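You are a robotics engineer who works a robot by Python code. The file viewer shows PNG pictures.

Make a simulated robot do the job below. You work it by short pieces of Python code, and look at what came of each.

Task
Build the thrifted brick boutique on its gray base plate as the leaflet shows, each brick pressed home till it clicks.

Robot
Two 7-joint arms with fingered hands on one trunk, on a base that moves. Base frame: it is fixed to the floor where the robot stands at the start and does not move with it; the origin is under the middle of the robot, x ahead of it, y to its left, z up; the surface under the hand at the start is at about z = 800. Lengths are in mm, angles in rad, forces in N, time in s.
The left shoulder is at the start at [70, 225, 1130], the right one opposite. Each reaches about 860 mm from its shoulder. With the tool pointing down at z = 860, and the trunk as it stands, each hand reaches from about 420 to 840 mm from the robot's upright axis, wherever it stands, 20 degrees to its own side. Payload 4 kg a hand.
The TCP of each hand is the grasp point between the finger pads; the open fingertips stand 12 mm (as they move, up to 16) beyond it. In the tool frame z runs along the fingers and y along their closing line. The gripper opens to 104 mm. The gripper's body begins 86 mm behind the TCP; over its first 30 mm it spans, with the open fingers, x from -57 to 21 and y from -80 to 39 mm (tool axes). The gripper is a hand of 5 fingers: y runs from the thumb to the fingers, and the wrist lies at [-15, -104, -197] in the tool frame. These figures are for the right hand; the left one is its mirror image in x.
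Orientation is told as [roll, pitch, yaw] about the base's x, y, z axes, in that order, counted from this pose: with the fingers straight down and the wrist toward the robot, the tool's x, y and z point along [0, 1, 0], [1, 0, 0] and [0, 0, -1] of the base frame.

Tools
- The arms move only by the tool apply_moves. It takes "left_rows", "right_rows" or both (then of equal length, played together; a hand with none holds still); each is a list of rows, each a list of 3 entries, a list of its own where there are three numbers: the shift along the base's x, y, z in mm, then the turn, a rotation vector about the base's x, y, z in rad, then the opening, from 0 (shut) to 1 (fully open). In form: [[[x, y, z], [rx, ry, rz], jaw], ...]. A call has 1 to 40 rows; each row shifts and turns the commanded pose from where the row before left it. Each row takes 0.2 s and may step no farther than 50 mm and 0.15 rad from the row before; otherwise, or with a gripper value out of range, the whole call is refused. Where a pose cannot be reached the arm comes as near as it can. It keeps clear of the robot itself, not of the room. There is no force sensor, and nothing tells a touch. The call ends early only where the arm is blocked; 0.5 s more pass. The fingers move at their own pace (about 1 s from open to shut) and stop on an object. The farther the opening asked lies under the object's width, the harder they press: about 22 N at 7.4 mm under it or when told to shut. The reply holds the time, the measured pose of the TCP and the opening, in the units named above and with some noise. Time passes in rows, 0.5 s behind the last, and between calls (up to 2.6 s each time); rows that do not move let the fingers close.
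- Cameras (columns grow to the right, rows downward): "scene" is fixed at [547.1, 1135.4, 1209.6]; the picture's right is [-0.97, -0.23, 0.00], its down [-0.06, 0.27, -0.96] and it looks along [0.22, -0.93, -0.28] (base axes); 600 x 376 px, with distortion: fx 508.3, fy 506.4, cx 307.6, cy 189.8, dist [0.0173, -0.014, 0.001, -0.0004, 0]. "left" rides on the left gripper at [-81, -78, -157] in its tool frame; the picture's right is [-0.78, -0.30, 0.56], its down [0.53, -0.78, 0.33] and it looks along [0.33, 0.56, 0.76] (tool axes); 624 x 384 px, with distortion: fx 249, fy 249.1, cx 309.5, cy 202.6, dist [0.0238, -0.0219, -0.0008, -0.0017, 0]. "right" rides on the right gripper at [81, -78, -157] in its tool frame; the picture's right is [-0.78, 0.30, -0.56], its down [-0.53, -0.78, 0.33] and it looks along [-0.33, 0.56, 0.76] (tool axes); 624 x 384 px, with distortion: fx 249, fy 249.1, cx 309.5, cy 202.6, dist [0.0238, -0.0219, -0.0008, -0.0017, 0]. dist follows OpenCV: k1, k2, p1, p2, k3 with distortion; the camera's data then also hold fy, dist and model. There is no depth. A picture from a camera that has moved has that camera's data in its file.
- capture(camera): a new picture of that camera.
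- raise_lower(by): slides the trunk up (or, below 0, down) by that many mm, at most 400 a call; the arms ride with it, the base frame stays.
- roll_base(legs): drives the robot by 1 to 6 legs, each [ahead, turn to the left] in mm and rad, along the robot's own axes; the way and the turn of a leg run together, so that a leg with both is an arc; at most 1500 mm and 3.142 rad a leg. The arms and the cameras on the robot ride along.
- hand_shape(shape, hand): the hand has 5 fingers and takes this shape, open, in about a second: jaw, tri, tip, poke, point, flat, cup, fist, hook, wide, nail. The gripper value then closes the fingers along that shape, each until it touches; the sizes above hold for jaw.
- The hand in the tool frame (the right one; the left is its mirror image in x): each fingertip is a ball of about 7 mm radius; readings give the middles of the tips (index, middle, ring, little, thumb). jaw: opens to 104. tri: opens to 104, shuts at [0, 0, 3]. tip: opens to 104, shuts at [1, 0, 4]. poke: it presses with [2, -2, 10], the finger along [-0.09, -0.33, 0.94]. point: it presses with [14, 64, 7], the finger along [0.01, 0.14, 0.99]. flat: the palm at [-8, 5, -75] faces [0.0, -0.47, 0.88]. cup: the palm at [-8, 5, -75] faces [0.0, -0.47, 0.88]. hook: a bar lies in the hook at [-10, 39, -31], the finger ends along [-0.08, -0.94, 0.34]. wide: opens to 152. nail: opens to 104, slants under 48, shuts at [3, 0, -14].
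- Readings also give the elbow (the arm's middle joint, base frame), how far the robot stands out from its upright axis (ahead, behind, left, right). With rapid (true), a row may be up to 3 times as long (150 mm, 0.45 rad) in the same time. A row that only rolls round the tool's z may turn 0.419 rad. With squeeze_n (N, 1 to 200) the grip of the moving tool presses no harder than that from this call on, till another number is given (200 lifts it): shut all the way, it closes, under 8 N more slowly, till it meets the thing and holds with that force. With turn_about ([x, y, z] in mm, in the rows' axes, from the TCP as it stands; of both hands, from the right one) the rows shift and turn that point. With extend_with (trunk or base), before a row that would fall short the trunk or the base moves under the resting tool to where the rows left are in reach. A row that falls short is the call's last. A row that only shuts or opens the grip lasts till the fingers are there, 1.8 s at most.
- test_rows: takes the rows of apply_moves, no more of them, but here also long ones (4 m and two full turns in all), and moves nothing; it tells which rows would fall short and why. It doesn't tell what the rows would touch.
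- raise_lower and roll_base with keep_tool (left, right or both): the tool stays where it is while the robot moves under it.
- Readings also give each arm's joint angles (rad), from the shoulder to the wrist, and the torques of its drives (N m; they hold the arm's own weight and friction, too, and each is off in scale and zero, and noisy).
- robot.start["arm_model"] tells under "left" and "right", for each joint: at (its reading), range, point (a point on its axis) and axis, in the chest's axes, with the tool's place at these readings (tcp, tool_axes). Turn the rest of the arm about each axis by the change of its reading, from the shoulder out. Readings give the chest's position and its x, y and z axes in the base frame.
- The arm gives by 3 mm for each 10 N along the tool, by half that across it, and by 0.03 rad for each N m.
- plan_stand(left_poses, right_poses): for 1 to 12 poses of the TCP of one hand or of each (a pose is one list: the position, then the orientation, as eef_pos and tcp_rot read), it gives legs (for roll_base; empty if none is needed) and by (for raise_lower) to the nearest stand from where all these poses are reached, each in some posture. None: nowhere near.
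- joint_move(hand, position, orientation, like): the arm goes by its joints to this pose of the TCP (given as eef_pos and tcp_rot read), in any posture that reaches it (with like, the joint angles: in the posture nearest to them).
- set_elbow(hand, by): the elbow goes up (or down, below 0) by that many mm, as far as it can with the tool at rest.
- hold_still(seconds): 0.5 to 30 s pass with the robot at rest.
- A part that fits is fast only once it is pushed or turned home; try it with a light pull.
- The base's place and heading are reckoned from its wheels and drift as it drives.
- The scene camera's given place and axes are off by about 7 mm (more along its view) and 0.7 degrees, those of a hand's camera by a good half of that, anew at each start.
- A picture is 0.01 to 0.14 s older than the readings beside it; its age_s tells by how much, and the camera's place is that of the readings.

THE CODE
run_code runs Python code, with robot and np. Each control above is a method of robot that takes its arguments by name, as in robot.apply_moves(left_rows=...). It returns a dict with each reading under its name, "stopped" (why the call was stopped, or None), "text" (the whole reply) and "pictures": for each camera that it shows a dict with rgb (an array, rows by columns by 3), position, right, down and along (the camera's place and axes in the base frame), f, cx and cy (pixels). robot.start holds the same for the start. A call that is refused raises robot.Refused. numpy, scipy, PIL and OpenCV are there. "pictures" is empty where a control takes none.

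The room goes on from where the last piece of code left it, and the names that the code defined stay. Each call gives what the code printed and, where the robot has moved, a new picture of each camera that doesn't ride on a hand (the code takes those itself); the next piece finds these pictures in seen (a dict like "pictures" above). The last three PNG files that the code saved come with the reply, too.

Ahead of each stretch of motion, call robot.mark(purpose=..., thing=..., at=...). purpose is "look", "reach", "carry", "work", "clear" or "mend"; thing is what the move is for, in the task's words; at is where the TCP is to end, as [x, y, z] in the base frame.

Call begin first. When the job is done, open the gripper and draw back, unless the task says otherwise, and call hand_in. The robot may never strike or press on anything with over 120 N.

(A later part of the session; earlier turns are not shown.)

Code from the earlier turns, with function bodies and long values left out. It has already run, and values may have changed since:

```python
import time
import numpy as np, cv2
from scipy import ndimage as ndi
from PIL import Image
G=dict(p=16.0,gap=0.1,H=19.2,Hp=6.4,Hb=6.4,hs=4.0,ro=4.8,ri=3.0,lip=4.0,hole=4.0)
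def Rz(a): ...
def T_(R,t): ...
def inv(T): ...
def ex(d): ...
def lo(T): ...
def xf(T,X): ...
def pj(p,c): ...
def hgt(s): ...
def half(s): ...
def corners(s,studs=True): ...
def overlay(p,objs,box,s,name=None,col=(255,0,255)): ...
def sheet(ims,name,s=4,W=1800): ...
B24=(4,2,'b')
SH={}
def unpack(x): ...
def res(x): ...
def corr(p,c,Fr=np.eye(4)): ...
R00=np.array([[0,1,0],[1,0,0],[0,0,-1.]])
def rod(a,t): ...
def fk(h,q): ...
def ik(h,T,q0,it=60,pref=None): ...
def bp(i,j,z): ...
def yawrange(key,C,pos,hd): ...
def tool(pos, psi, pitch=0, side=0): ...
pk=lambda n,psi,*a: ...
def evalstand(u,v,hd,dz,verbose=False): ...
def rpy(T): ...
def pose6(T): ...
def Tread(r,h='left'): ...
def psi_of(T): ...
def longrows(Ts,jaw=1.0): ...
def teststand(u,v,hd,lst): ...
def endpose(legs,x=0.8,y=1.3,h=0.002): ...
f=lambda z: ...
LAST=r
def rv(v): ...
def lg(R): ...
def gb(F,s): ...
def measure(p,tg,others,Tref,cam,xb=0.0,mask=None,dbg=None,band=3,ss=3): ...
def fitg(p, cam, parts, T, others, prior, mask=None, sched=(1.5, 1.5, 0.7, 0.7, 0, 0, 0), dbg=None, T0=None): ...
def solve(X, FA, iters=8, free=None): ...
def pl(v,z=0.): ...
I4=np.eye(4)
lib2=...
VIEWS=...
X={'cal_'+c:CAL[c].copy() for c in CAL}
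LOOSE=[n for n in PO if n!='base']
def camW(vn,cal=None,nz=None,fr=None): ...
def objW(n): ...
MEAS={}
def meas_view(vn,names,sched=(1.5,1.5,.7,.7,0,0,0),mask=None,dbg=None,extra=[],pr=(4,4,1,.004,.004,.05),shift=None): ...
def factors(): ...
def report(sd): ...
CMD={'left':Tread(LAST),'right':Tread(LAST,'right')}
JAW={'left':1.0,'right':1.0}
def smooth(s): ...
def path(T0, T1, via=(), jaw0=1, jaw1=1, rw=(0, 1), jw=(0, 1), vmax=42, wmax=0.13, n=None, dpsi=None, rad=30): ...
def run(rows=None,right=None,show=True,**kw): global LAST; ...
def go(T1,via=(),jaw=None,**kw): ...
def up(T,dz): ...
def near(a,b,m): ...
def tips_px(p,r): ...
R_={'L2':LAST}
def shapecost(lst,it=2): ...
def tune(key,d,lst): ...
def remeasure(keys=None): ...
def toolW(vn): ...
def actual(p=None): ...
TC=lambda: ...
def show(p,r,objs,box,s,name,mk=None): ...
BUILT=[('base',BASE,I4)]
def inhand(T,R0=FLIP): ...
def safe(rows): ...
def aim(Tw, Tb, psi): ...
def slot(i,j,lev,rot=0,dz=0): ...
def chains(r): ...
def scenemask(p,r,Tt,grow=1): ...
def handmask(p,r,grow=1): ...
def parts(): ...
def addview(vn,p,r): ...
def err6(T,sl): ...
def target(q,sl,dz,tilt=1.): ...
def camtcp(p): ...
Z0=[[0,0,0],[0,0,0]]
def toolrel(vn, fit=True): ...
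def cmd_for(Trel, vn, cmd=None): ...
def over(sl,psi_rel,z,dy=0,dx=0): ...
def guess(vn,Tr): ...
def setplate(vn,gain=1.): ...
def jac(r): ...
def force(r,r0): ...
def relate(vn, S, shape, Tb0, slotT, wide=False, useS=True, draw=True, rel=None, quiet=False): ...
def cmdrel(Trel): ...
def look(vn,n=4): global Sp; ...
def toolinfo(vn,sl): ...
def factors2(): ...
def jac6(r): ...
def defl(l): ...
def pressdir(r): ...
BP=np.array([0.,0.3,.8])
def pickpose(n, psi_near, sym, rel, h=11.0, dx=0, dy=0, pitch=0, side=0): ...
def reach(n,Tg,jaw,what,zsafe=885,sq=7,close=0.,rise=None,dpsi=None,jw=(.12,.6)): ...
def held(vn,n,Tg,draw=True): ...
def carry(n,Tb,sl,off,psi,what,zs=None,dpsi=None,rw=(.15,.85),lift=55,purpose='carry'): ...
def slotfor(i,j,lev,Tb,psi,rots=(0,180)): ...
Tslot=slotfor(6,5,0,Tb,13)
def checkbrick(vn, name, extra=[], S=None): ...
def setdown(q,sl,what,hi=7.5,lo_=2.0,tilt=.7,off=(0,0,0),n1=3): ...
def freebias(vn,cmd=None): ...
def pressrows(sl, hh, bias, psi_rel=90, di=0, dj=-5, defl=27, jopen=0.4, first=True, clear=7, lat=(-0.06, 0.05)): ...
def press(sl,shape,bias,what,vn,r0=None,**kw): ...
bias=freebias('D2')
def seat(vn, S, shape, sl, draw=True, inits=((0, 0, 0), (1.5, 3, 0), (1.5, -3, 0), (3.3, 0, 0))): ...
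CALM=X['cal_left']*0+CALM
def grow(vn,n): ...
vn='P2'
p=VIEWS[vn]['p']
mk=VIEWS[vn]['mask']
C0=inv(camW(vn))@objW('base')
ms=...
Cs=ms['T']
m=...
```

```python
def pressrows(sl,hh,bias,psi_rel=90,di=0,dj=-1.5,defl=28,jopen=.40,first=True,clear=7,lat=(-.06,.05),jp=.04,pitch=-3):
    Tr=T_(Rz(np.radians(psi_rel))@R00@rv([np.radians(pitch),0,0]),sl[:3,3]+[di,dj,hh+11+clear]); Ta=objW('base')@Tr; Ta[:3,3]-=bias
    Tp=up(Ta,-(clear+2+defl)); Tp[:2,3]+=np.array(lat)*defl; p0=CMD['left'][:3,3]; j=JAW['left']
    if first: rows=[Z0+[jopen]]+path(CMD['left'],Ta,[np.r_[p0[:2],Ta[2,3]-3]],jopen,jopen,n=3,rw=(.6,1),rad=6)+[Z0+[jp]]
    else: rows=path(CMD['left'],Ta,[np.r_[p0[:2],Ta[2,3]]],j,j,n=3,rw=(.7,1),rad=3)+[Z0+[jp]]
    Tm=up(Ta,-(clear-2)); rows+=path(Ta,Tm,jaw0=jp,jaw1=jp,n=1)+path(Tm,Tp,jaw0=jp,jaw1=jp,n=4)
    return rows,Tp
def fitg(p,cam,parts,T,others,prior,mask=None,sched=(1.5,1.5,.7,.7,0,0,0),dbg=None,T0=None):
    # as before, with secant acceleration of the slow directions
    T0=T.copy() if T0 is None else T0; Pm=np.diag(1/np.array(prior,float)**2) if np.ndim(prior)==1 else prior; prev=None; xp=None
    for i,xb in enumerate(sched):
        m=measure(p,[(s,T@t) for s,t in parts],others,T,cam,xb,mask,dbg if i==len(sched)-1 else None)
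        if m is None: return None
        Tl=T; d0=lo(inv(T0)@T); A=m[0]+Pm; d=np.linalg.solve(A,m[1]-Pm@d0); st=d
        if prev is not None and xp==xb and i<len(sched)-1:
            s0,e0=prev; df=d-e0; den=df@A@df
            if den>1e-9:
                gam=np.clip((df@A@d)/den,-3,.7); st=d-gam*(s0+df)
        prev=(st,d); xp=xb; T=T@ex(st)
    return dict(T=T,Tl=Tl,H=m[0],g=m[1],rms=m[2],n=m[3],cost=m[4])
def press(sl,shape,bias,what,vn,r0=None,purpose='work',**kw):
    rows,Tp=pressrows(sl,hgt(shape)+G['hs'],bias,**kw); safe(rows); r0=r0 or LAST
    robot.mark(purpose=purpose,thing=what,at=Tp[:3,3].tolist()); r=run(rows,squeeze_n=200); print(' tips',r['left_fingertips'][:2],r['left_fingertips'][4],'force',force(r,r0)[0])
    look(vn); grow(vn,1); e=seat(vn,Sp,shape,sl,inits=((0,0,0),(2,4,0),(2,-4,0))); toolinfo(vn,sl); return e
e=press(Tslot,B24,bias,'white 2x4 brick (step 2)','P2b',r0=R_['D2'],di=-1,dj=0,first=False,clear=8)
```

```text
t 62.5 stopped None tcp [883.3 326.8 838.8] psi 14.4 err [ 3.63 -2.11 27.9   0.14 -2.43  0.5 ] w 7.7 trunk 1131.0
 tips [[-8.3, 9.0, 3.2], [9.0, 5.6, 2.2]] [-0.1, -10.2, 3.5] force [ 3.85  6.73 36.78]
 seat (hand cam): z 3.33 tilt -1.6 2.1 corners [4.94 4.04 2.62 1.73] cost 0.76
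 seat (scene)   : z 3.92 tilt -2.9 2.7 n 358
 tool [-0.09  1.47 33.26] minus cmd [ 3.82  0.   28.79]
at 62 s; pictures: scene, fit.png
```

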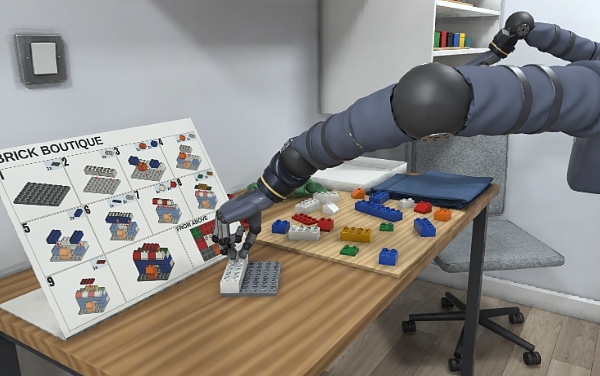

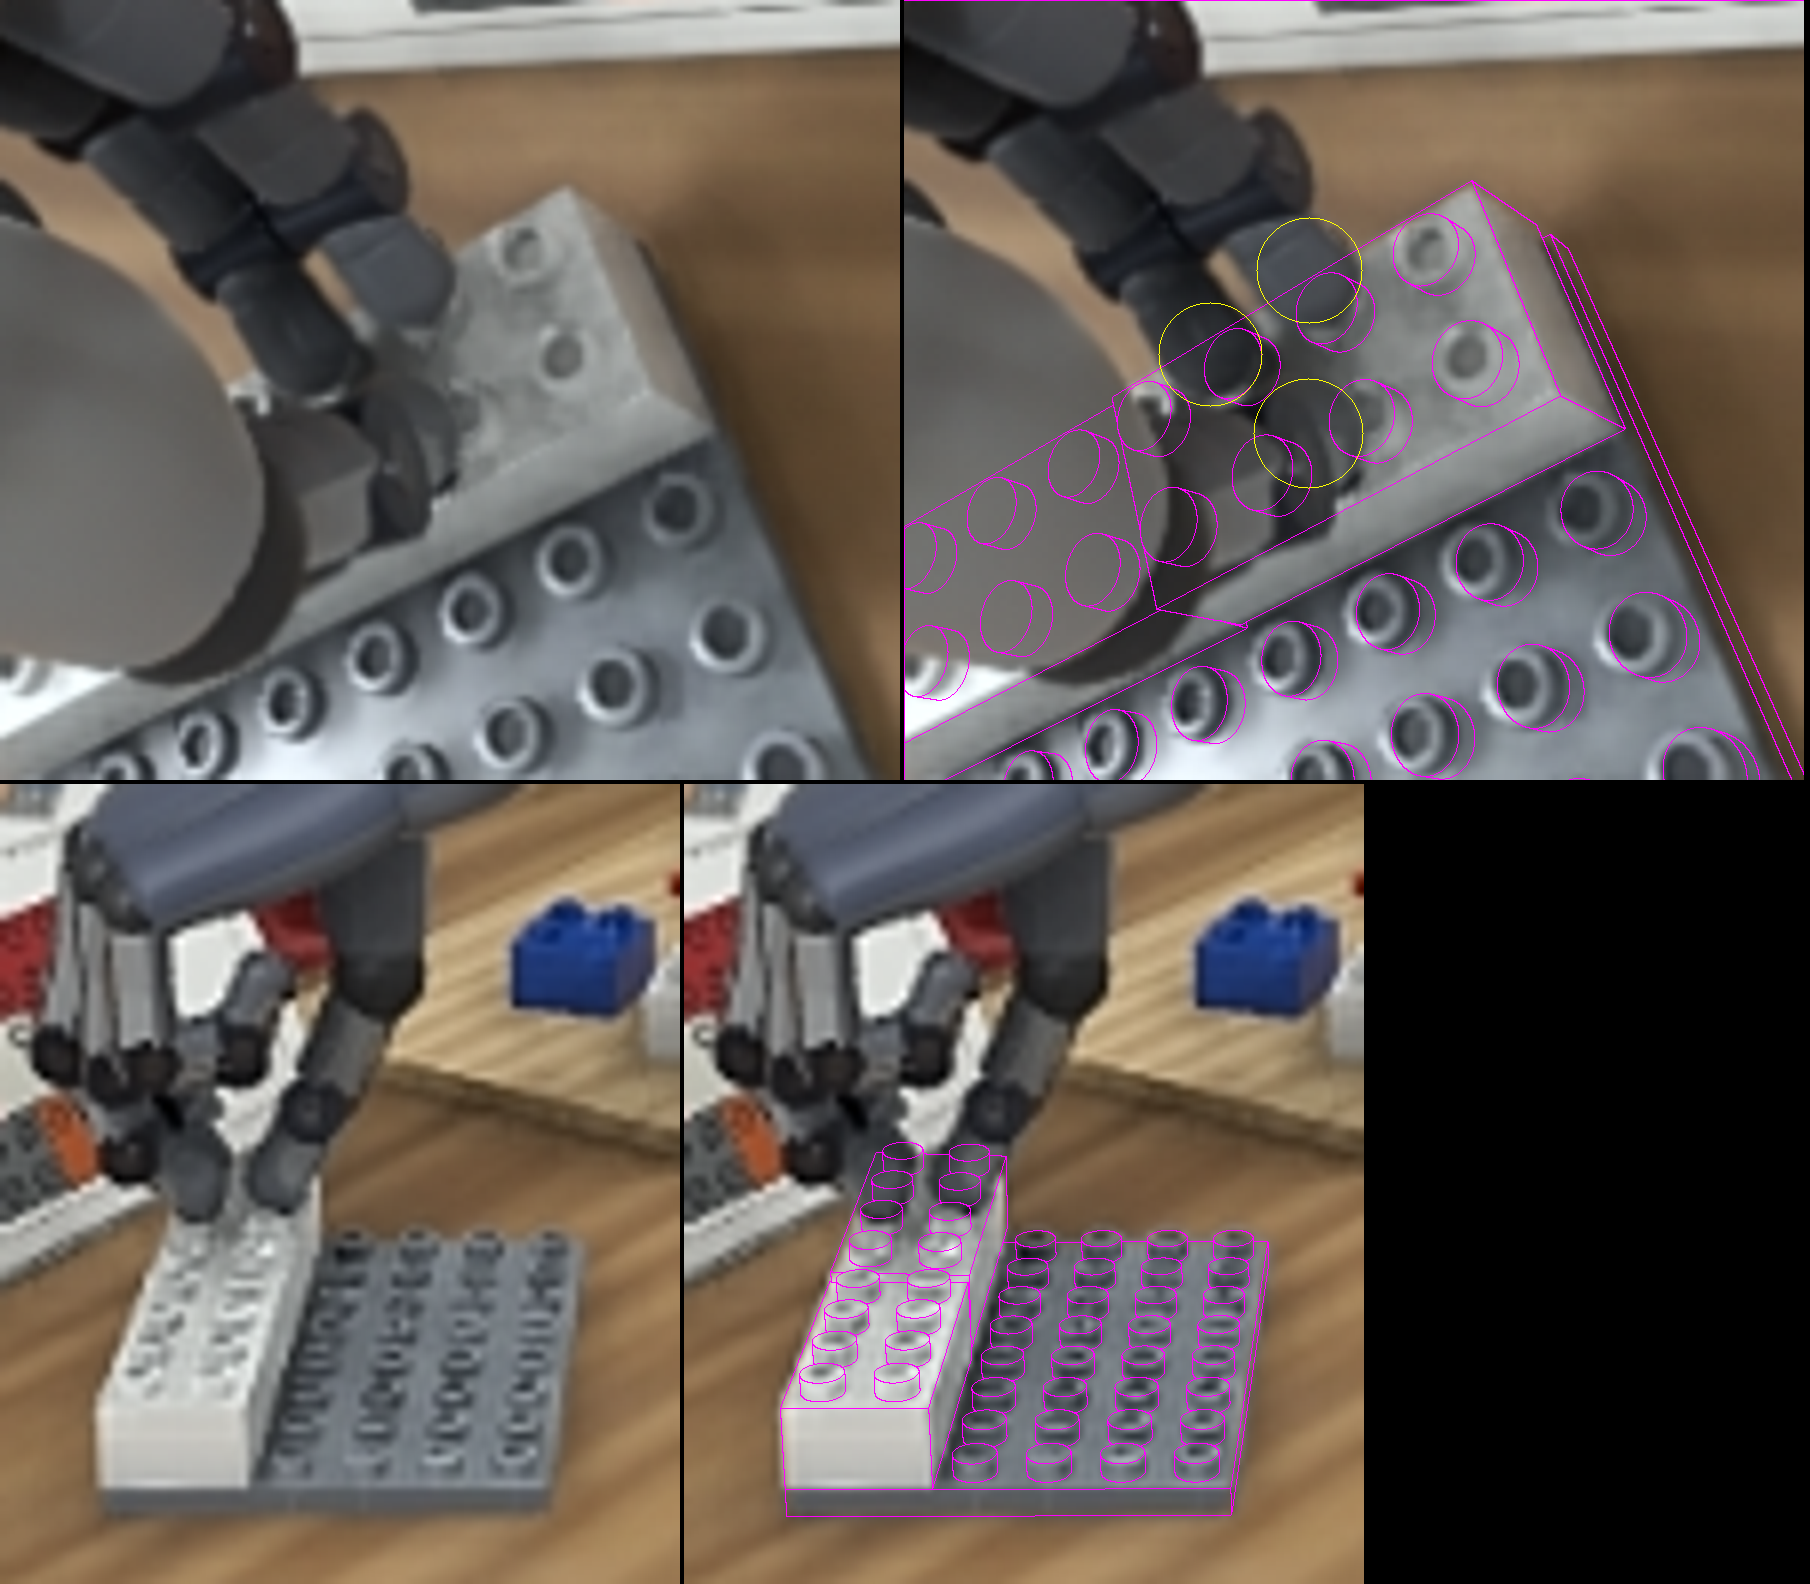

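```python
i0=lib2.index('def measure'); i1=lib2.index('def fitg'); ms_=lib2[i0:i1]
old=ms_[ms_.index("    for it in range(3):"):ms_.index("    Im=np.concatenate")]
new='''    lab=np.where(ID<0,-1,ID*8+np.where(CL>=7,0,CL))[ss//2::ss,ss//2::ss]; y0_=y.copy(); labs=[(lab==k)&sel for k in np.unique(lab[sel])]; labs=[m for m in labs if m.sum()>60]
    AY=AY.astype(np.float32); AC=AC.astype(np.float32); Bs=np.zeros((h,w,3),np.float32)
    for it in range(4):
        if it!=1:
            WY=(AY*wt[:,None].astype(np.float32)).T; WC=(AC*wt[:,None].astype(np.float32)).T
            PY=np.linalg.inv((WY.astype(float)@AY)+reg)@WY; PC=np.linalg.inv((WC.astype(float)@AC)+reg)@WC
        CY=PY@y[:,:1]; CC=PC@y[:,1:]; fit=np.c_[AY@CY,AC@CC]
        Ri=np.zeros((h,w,4),np.float32); Ri[sel]=np.c_[(y0_-fit)*wt[:,None],wt]
        for m in labs:
            ys,xs=np.nonzero(m); sl=(slice(ys.min(),ys.max()+1),slice(xs.min(),xs.max()+1))
            b=cv2.GaussianBlur(Ri[sl]*m[sl][...,None],(0,0),4.5+2*xb,borderType=cv2.BORDER_CONSTANT); Bs[sl][m[sl]]=(b[...,:3]/(b[...,3:]+.03))[m[sl]]
        y=y0_-Bs[sel]; r=(y-fit)*cw
        e=np.sqrt((r**2).sum(1)); sc=max(6.,np.median(e)*3); wt=1/(1+(e/sc)**2)
    I=I-Bs
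'''
ms_=ms_.replace(old,new); open('vis3.py','w').write(ms_); exec(ms_)
vn='P2b'; p=VIEWS[vn]['p']; mk=VIEWS[vn]['mask']; C0=inv(camW(vn))@objW('base'); t0=time.time()
T=C0
for xb in (2.5,2.5,1.5,1.5,.7,.7,0,0,0):
    dbg=[]; ms=fitg(p,'left',parts(),T,[(B24,T@up(Tslot,1))],[3,3,3,.01,.01,.03],mk,(xb,),dbg,T0=C0); T=ms['T']; print(xb,lo(inv(C0)@T)*[1,1,1,57,57,57],round(ms['cost'],3))
print(time.time()-t0); sheet(dbg,'a.png',3)
Cs=T
for z,a in((0,0),(2,-4),(3,0)):
    m=fitg(p,'left',[(B24,I4)],Cs@Tslot@ex(np.array([0,0,z,np.radians(a),0,0])),[(s,Cs@t) for s,t in parts()],[.2,.2,3,.06,.06,.01],mk,(.7,.4,0,0,0,0,0)); print(err6(inv(Cs)@m['T'],Tslot),m['cost'])
show(p,R_[vn],[(s,Cs@t) for s,t in parts()]+[(B24,m['T'])],(230,180,460,384),7,'fit.png')
```

```text
2.5 [-0.4   0.51  0.56  0.76  1.04 -0.39] 0.704
2.5 [-0.45  0.74  0.74  0.88  1.11 -0.48] 0.53
1.5 [-0.29  0.86  1.14  0.57  0.82 -0.44] 0.778
1.5 [-0.21  0.92  1.38  0.39  0.62 -0.41] 0.741
0.7 [-0.48  1.06  1.    0.2   0.72 -0.36] 1.136
0.7 [-0.66  1.16  0.79  0.1   0.73 -0.34] 1.121
0 [-0.94  1.3   0.47  0.06  0.81 -0.32] 1.3
0 [-1.09  1.38  0.42  0.05  0.71 -0.32] 1.283
0 [-1.16  1.42  0.57  0.05  0.47 -0.33] 1.261
6.996127128601074
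[ 0.2  -0.    1.08 -0.17  0.76 -0.32] 0.5574567343652165
[ 0.21 -0.02  1.04 -0.22  0.78 -0.32] 0.5573898920645215
[ 0.2   0.01  1.1  -0.05  0.75 -0.34] 0.5590101436570168
at 62 s; pictures: a.png, fit.png
```

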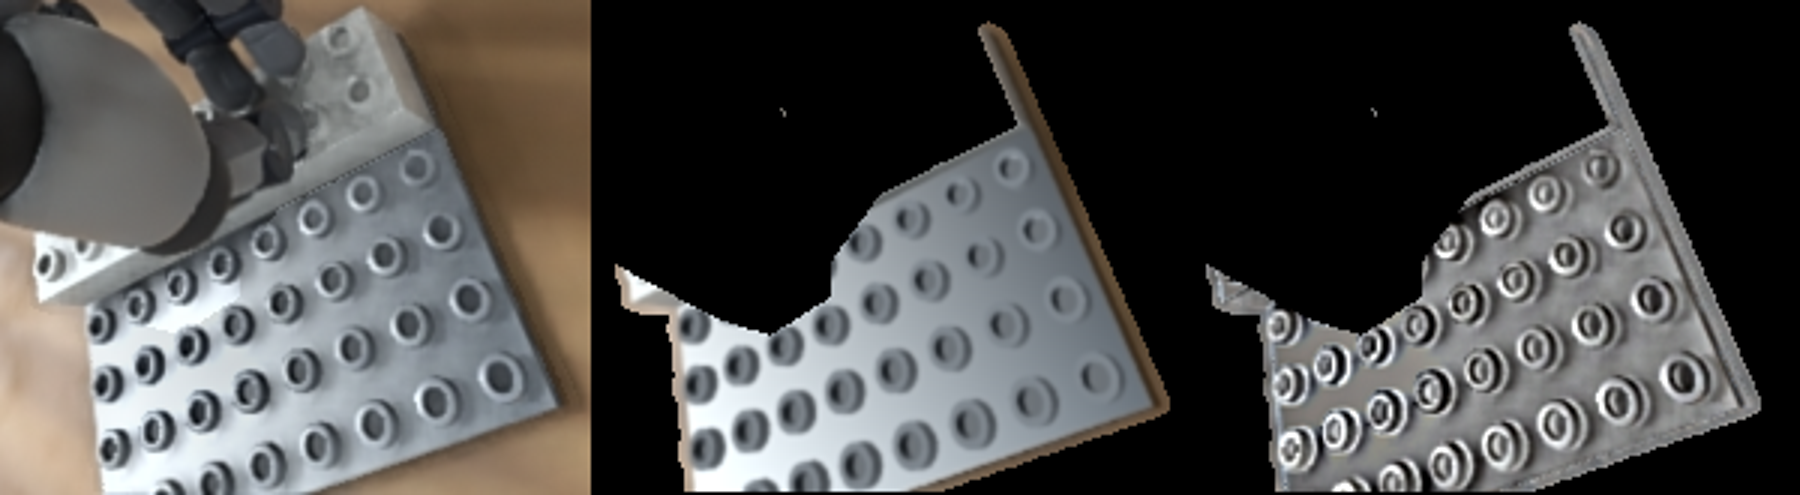

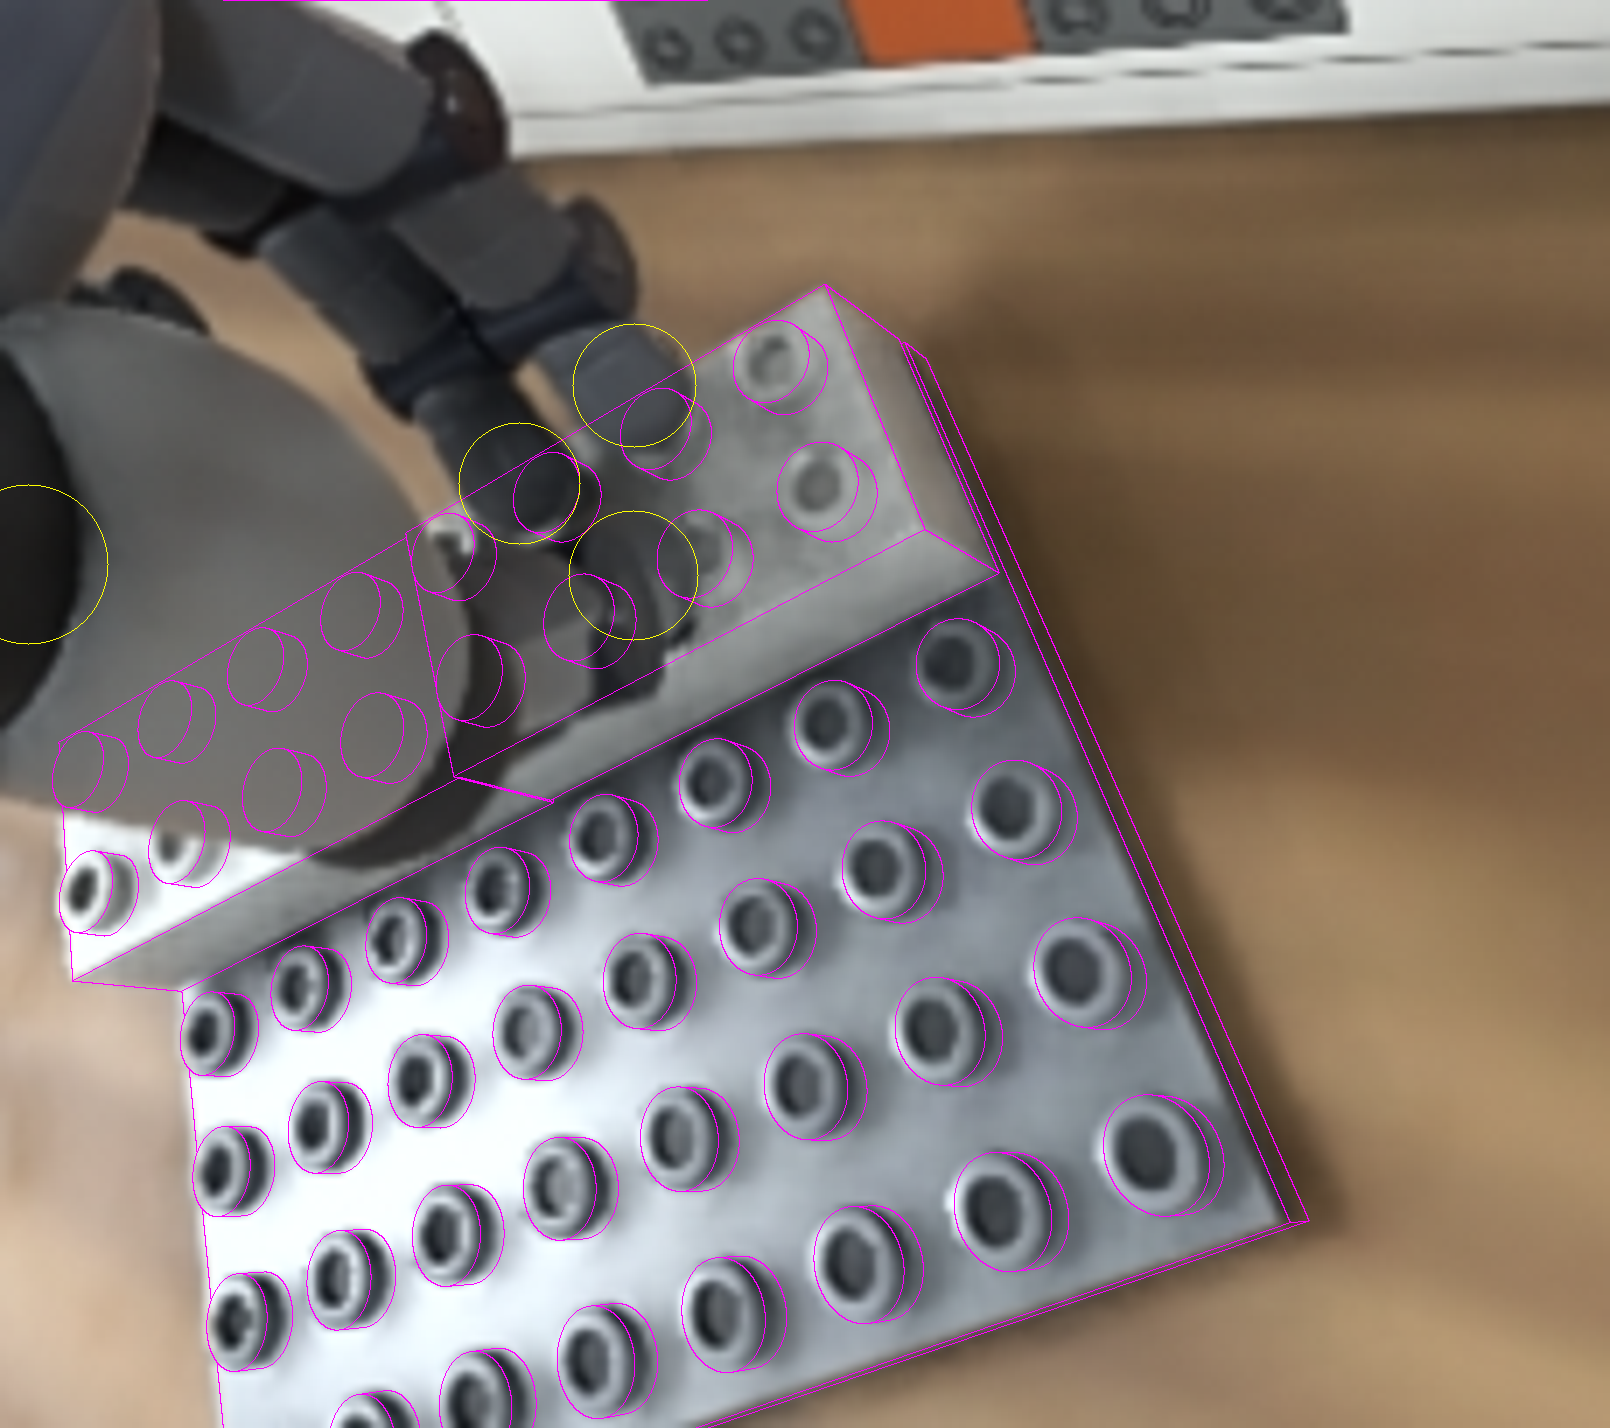

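```python
old=ms_[ms_.index("        for c in np.unique(CL[mk]):"):ms_.index("    bg=ds(ID<0)")]
new='''        hz=ds(mk&((CL==0)|(CL==7))); area=hz[sel].sum()
        if area>150:
            sp=max(16.,np.sqrt(area)/4); ys,xs=np.nonzero((hz>0)&sel)
            for gx in np.arange(xs.min(),xs.max()+sp,sp):
                for gy in np.arange(ys.min(),ys.max()+sp,sp):
                    f=hz*np.maximum(0,1-abs(u-gx)/sp)*np.maximum(0,1-abs(v-gy)/sp)
                    if f[sel].sum()>3: F.append(f); reg.append(1.)
        for c in np.unique(CL[mk]):
            m=mk&(CL==c); f=ds(m); fs=f[sel]; n_=fs.sum()
            if n_<0.3: continue
            F.append(f); reg.append(0.03)
            if (c<7 and n_>25) or n_>60:
                du=u-(u[sel]*fs).sum()/n_; dv=v-(v[sel]*fs).sum()/n_; ev,E=np.linalg.eigh(np.cov(du[sel],dv[sel],aweights=fs+1e-9))
                for e in range(2):
                    if ev[e]>3: F.append(f*(du*E[0,e]+dv*E[1,e])/np.sqrt(ev[e])); reg.append(3.)
            if c in(8,9) and n_>8:
                F.append(ds(m*ca)); F.append(ds(m*sa)); reg+=[.3,.3]
'''
ms_=ms_.replace(old,new).replace("U,V=np.meshgrid(np.arange(w*ss,dtype=np.float32)/ss,np.arange(h*ss,dtype=np.float32)/ss); F=[]","u,v=np.meshgrid(np.arange(w),np.arange(h)); F=[]"); open('vis3.py','w').write(ms_); exec(ms_)
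t0=time.time(); T=C0
for xb in (2.5,1.5,1.5,.7,.7,0,0,0):
    dbg=[]; ms=fitg(p,'left',parts(),T,[(B24,T@up(Tslot,1))],[3,3,3,.01,.01,.03],mk,(xb,),dbg,T0=C0); T=ms['T']; print(xb,lo(inv(C0)@T)*[1,1,1,57,57,57],round(ms['cost'],3))
print(time.time()-t0); sheet(dbg,'a.png',3)
Cs=T
for z,a in((0,0),(2,-4)):
    m=fitg(p,'left',[(B24,I4)],Cs@Tslot@ex(np.array([0,0,z,np.radians(a),0,0])),[(s,Cs@t) for s,t in parts()],[.2,.2,3,.06,.06,.01],mk,(.7,.4,0,0,0,0,0)); print(err6(inv(Cs)@m['T'],Tslot),m['cost'])
show(p,R_[vn],[(s,Cs@t) for s,t in parts()]+[(B24,m['T'])],(230,180,460,384),7,'fit.png')
```

```text
2.5 [ 0.5   0.48  2.31  0.75 -0.23 -0.39] 0.47
1.5 [ 0.44  0.68  2.65  0.49  0.01 -0.36] 0.635
1.5 [ 0.42  0.77  2.79  0.28  0.02 -0.35] 0.565
0.7 [ 0.23  0.91  2.71  0.18  0.09 -0.33] 1.002
0.7 [ 0.03  1.    2.61  0.06  0.07 -0.32] 0.969
0 [-0.24  1.12  2.47 -0.09 -0.02 -0.31] 1.143
0 [-0.57  1.23  2.21 -0.15 -0.1  -0.32] 1.061
0 [-0.9   1.33  1.88 -0.17 -0.09 -0.33] 0.976
7.840436220169067
[ 0.32  0.14 -0.84  0.2   0.63 -0.26] 0.45212076315368277
[ 0.32  0.09 -1.04  0.17  0.75 -0.26] 0.4500858469342629
at 62 s; pictures: a.png, fit.png
```

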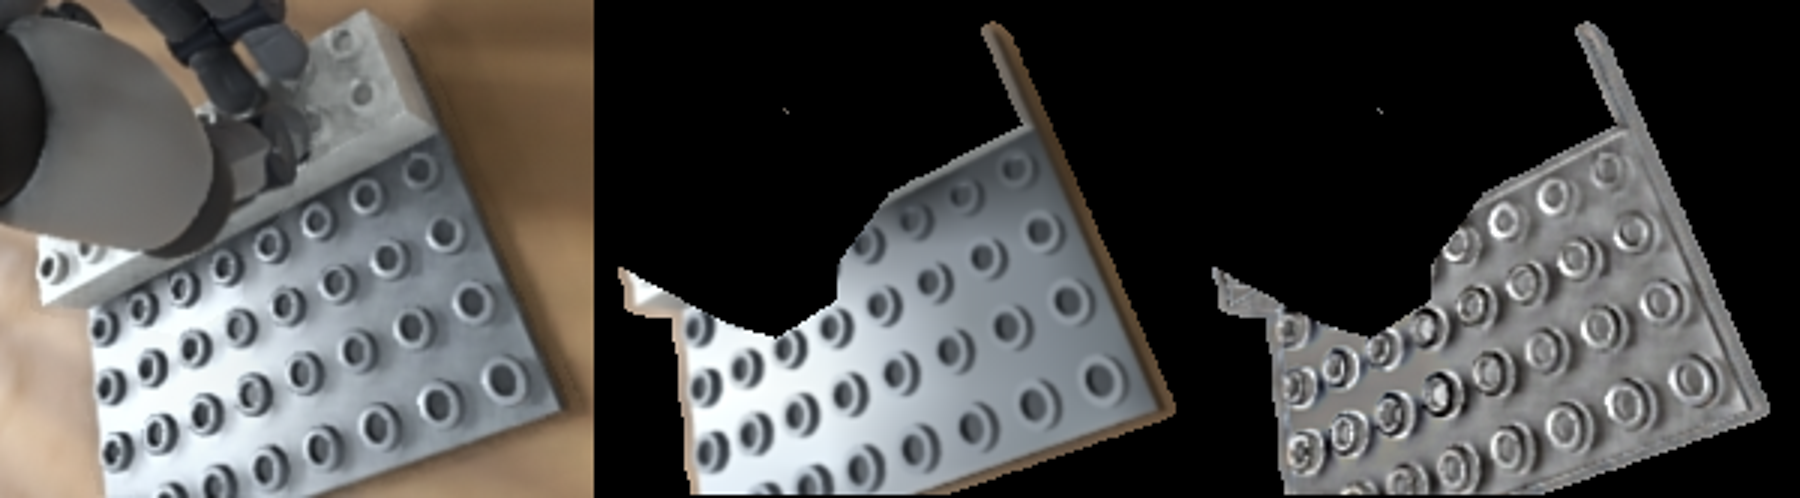

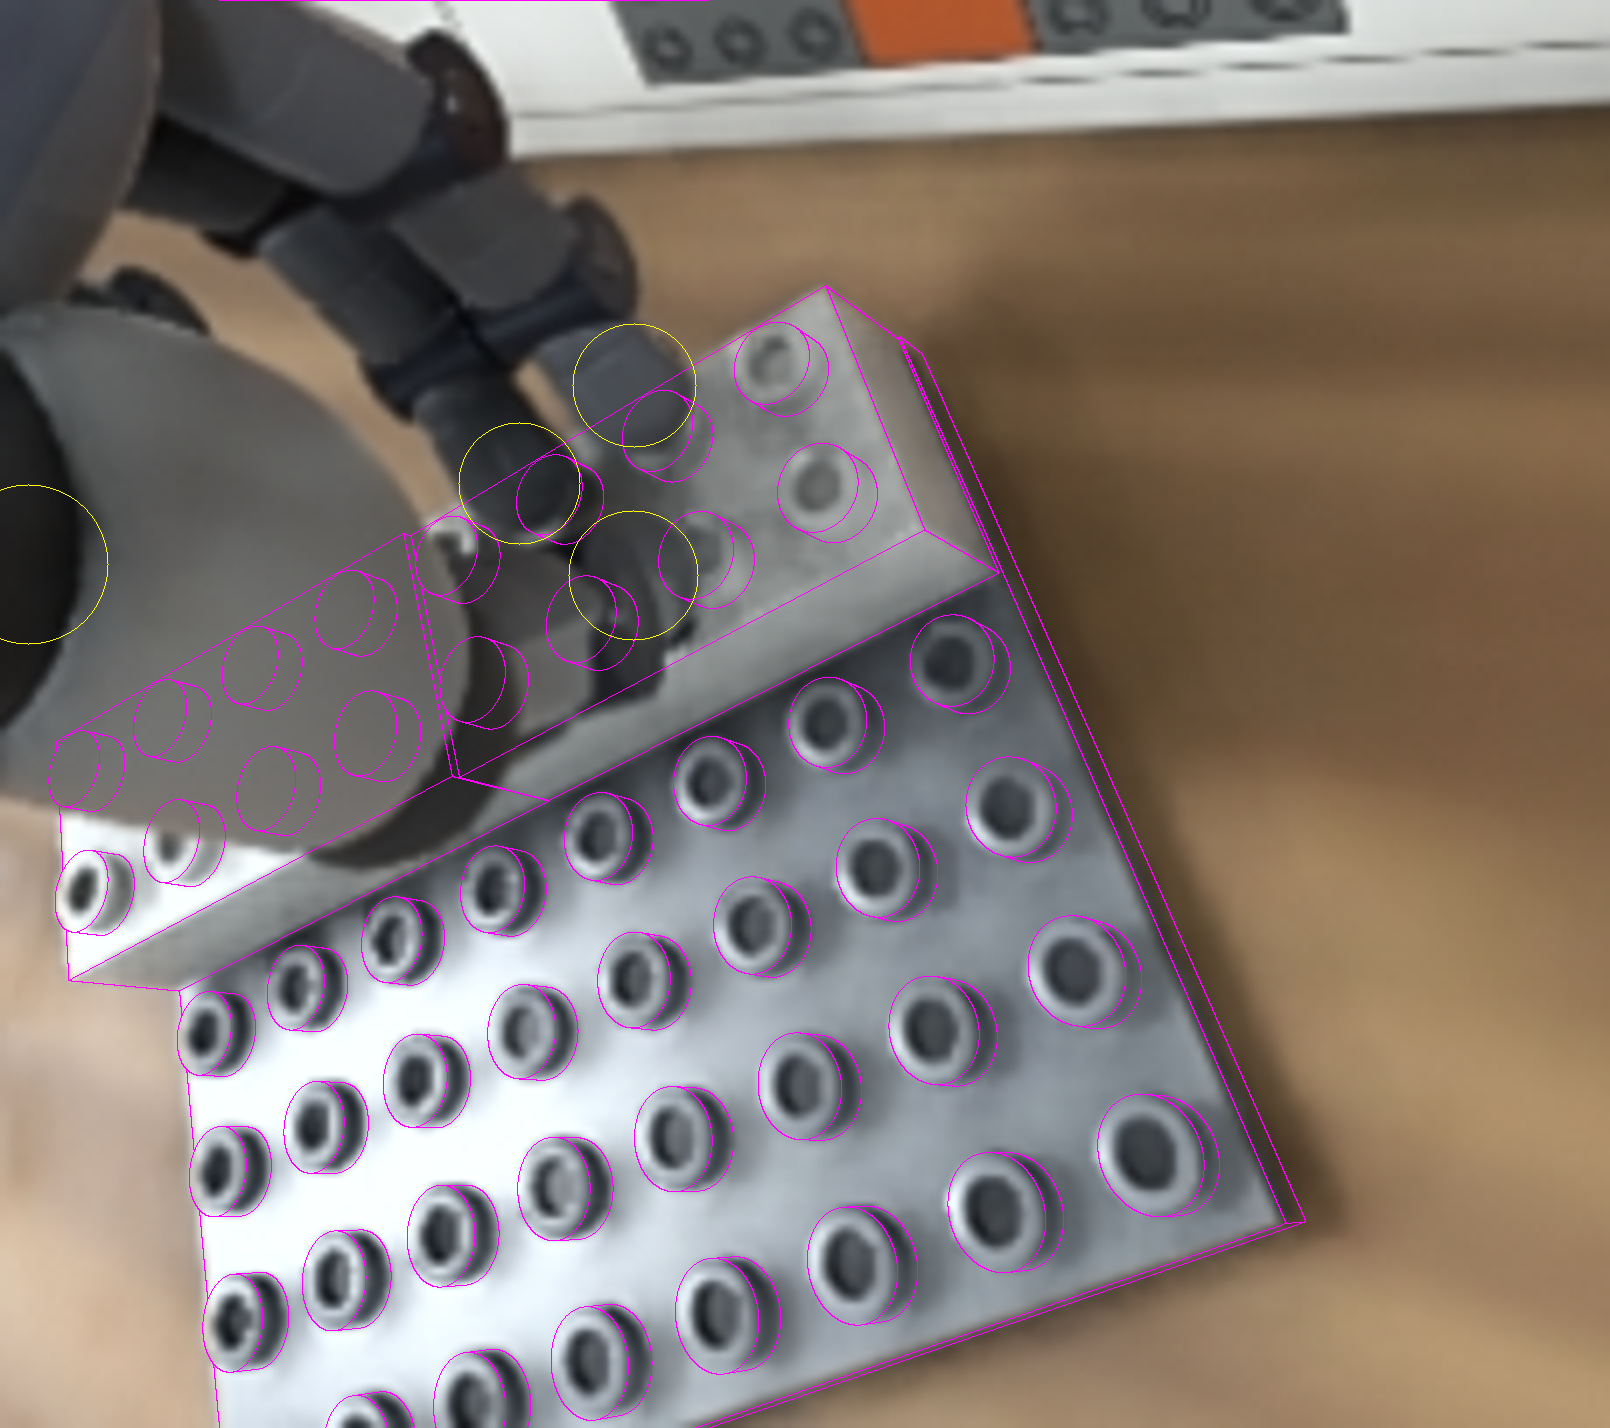

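```python
def fitg(p,cam,parts,T,others,prior,mask=None,sched=(1.5,.7,0),dbg=None,T0=None,maxit=12,tol=.03):
    T0=T.copy() if T0 is None else T0; Pm=np.diag(1/np.array(prior,float)**2); lv=list(dict.fromkeys(sched))
    pts=np.vstack([xf(t,corners(s)) for s,t in parts])
    for xb in lv:
        gain=1.; prev=None; fine=xb==lv[-1]
        for it in range(maxit if fine else 4):
            d_=[] if dbg is not None else None
            m=measure(p,[(s,T@t) for s,t in parts],others,T,cam,xb,mask,d_)
            if m is None: return None
            Tl=T; A=m[0]+Pm; d=np.linalg.solve(A,m[1]-Pm@lo(inv(T0)@T))
            if prev is not None:
                c=d@A@prev/np.sqrt((d@A@d)*(prev@A@prev)+1e-12); ratio=(d@A@prev)/(prev@A@prev+1e-12)
                gain=min(gain*min(2.,1/max(1-ratio,.3)),4.) if c>.5 else max(1.,gain*.5) if c>-.3 else .8
            mv=np.abs(pj(p,xf(T@ex(d),pts))-pj(p,xf(T,pts))).max(); gain=min(gain,max(1.,(1+xb)/max(mv,1e-6)))
            prev=d; T=T@ex(d*gain)
            if mv<(tol if fine else .15): break
    if dbg is not None: dbg+=d_
    return dict(T=T,Tl=Tl,H=m[0],g=m[1],rms=m[2],n=m[3],cost=m[4],it=it)
t0=time.time()
for st_ in (C0,C0@ex(np.array([-3,2,0,0,0,0.]))):
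    dbg=[]; ms=fitg(p,'left',parts(),st_,[(B24,st_@Tslot)],[3,3,3,.01,.01,.03],mk,(1.5,.6,0),dbg,T0=C0); print(lo(inv(C0)@ms['T'])*[1,1,1,57,57,57],round(ms['cost'],3),ms['it'],time.time()-t0)
sheet(dbg,'a.png',3); Cs=ms['T']
for z,a in((0,0),(2,-4)):
    m=fitg(p,'left',[(B24,I4)],Cs@Tslot@ex(np.array([0,0,z,np.radians(a),0,0])),[(s,Cs@t) for s,t in parts()],[.2,.2,3,.06,.06,.01],mk,(.6,0)); print(err6(inv(Cs)@m['T'],Tslot),m['cost'],m['it'])
show(p,R_[vn],[(s,Cs@t) for s,t in parts()]+[(B24,m['T'])],(230,180,460,384),7,'fit.png')
```

```text
[-1.2   1.38  1.67 -0.16 -0.15 -0.34] 0.923 1 11.103716850280762
[-1.36  1.4   1.38 -0.27 -0.01 -0.33] 0.898 2 21.762484073638916
[ 0.14  0.   -0.57  0.07  0.41 -0.14] 0.44865321470478337 3
[ 0.15 -0.01 -0.82  0.16  0.53 -0.12] 0.44485990997836783 5
at 62 s; pictures: a.png, fit.png
```

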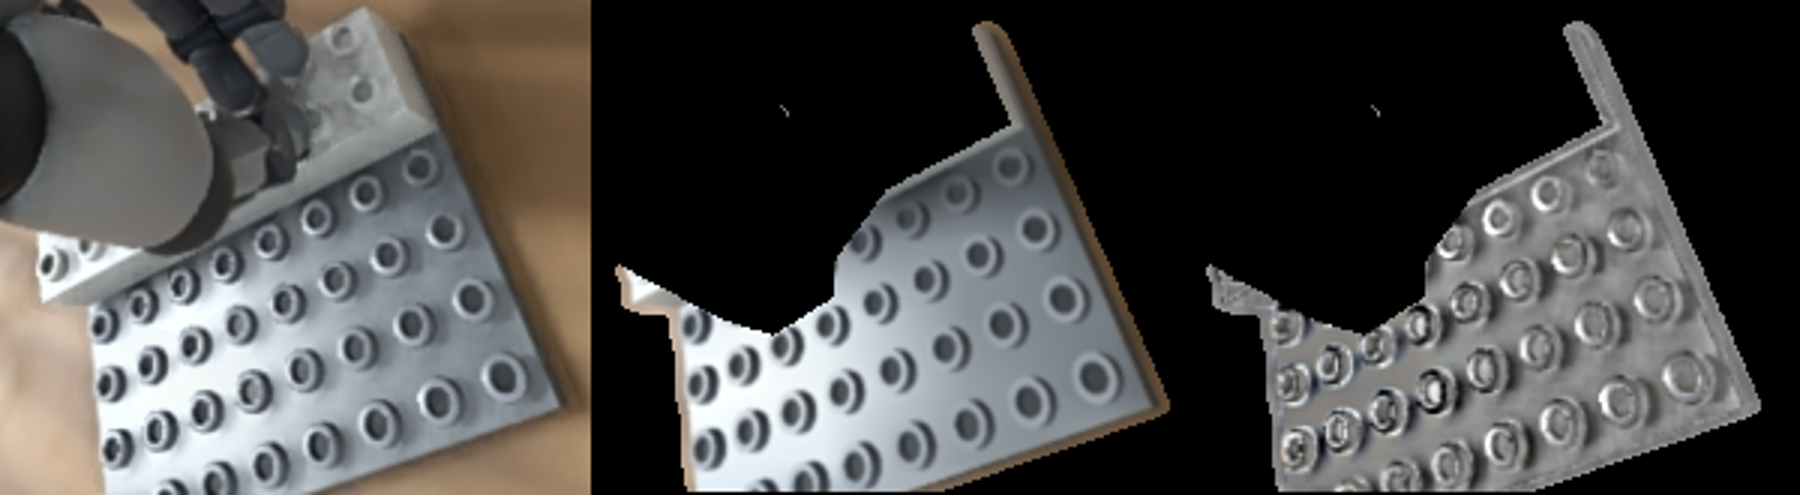

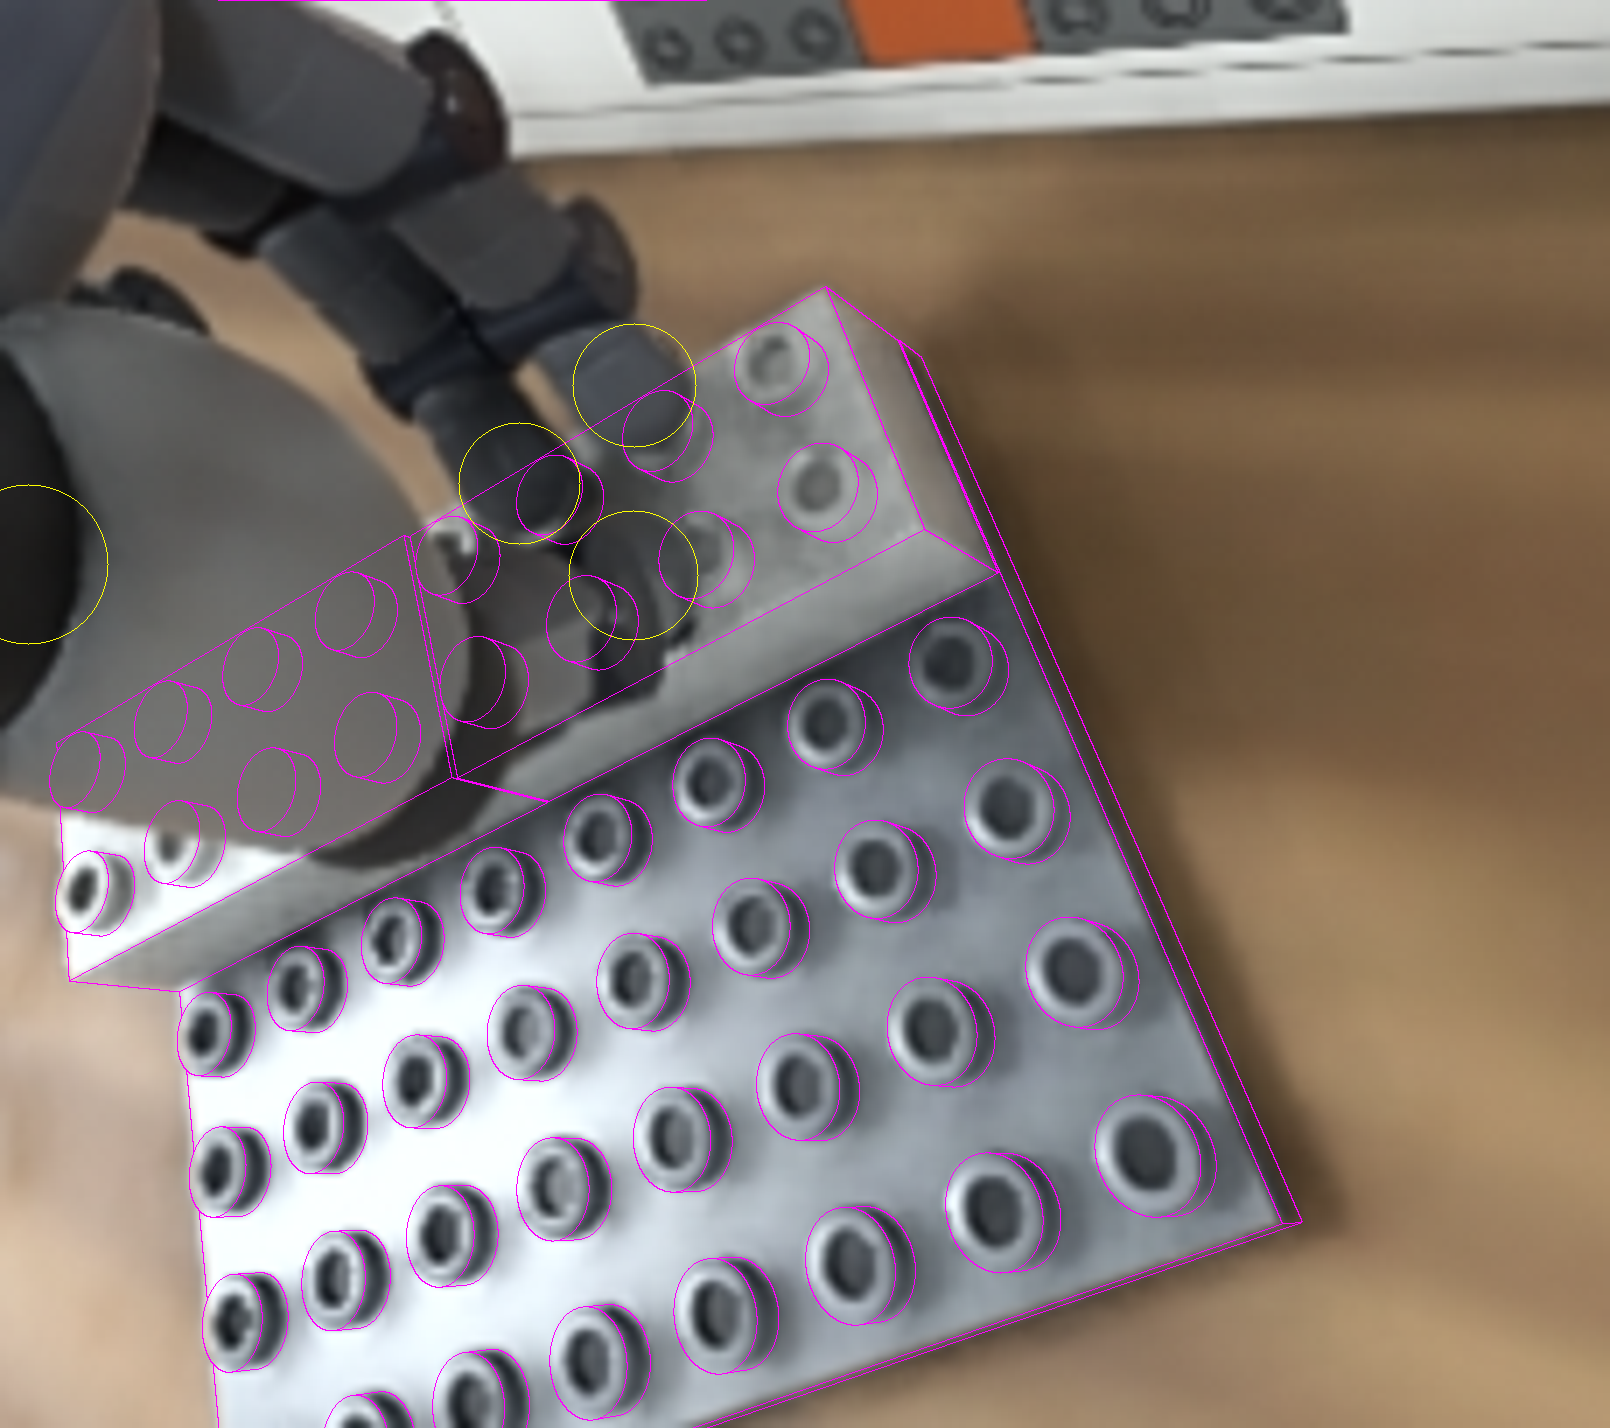

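```python
MEAS['P2b','base']=ms; BUILT.append(('w3',B24,Tslot)); X['zT'][0]=801.4; setplate('P2b',.8); print(X['o_base'])
BIAS=np.array([0.,1.5,0.8])
LU=np.array([.940,-.340]); LV=np.array([.340,.940])
def sdbox(s,T,P):
    L=xf(inv(T),P); a,b=half(s); h=hgt(s)+G['hs']; d=np.abs(L-[0,0,h/2])-[a,b,h/2]
    return np.linalg.norm(np.maximum(d,0),axis=1)+np.minimum(d.max(1),0)
def tipsat(j,shape='tri'):
    y=7+52*j; return dict(left_fingertips=[[-9,y,3.8],[9,y,3.8],[25,-7,-55],[36,-8,-62],[0,-y,2.5]],left_shape=shape)
def spheres(r):
    P=[];R=[]
    for ch in chains(r):
        ch=list(ch)
        if ch[0][0][2]>0: ch[0]=(np.array(ch[0][0])-[0,0,4.5],7.)
        for (a,ra),(b,rb) in zip(ch[:-1],ch[1:]):
            for f in np.linspace(0,1,4): P.append(np.array(a)*(1-f)+np.array(b)*f); R.append(ra*(1-f)+rb*f)
    P.append([-81,-78,-157]); R.append(28); P.append([45,10,-85]); R.append(14)
    return np.array(P,float),np.array(R)
def clearance(rows,skip=(),carried=None,tips=None):
    T=CMD['left'].copy(); out={}
    for d,w,j in rows:
        for f in range(2):
            T=T_(rv(np.array(w)/2)@T[:3,:3],T[:3,3]+np.array(d)/2); P,R=spheres(tips or tipsat(max(j,.2)))
            if carried: P=np.vstack([P,xf(carried[1],corners(carried[0]))]); R=np.r_[R,np.zeros(8)]
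            P=xf(T,P); u=P[:,:2]@LU; v=P[:,:2]@LV
            dl=np.hypot(np.maximum((777+.584*(P[:,2]-801)-u)*.864,0),np.maximum(497-v,0))-R; c={'leaflet':dl.min()}
            for n in LOOSE:
                if n not in skip: c[n]=(sdbox(SH[n],objW(n),P)-R).min()
            for n,s,t in BUILT[1:]:
                if n not in skip: c['built '+n]=(sdbox(s,objW('base')@t,P)-R).min()
            for k,x in c.items(): out[k]=min(out.get(k,1e9),x)
    print(' clearance',{k:round(float(x),1) for k,x in out.items() if x<14 or k=='leaflet'}); return out
def reach(n,Tg,jaw,what,zsafe=885,sq=7,close=.24,rise=None,dpsi=None,jw=(.15,.6),dry=False,rw=(.18,.82),tips=None):
    Tc=Tg.copy(); Tc[:3,3]-=BP; p0=CMD['left'][:3,3]; zs=max(zsafe,p0[2]+(rise or 0))
    if dpsi is None: dpsi=psi_of(Tc)-psi_of(CMD['left'])
    rows=path(CMD['left'],Tc,[np.r_[p0[:2],zs],np.r_[Tc[:2,3],max(Tc[2,3]+60,880)]],JAW['left'],jaw,rw=rw,jw=jw,dpsi=dpsi,rad=32)
    c=clearance(rows,skip=(n,BUILT[-1][0]),tips=tips); assert min(c.values())>1.5 or dry
    if close is not None: rows+=[Z0+[close]]
    safe(rows)
    if dry: return
    robot.mark(purpose='reach',thing=what,at=Tg[:3,3].tolist())
    r=run(rows,squeeze_n=sq); print(len(rows),'rows; tips',r['left_fingertips']); return r
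Tg=pickpose('b22a',-90,90,0,dx=-2.5); print(Tg[:3,3],psi_of(Tg))
r=reach('b22a',Tg,.46,'blue 2x2 brick (step 3)',zsafe=890)
Tb=held('G3','b22a',Tg)
```

```text
[844.41 353.07  -1.33]
[608.93 239.69 824.06] -94.53349067496404
 clearance {'leaflet': 30.7, 'built w1': 13.6}
t 71.6 stopped None tcp [609.4 238.9 823.6] psi -94.5 err [ 0.47 -0.49  0.34 -0.04 -0.46 -0.  ] w 25.8 trunk 1129.5
36 rows; tips [[-9.8, 17.8, 3.5], [9.5, 17.7, 4.0], [23.5, -7.4, -59.8], [37.1, -7.0, -66.3], [-0.3, -19.5, 2.8]]
 in hand [ 0.7  -0.71 16.31] turn [-0.07 -0.8   0.07] planned [ 2.5  0.  14.3] cost 0.30
at 72 s; pictures: scene, fit.png
```

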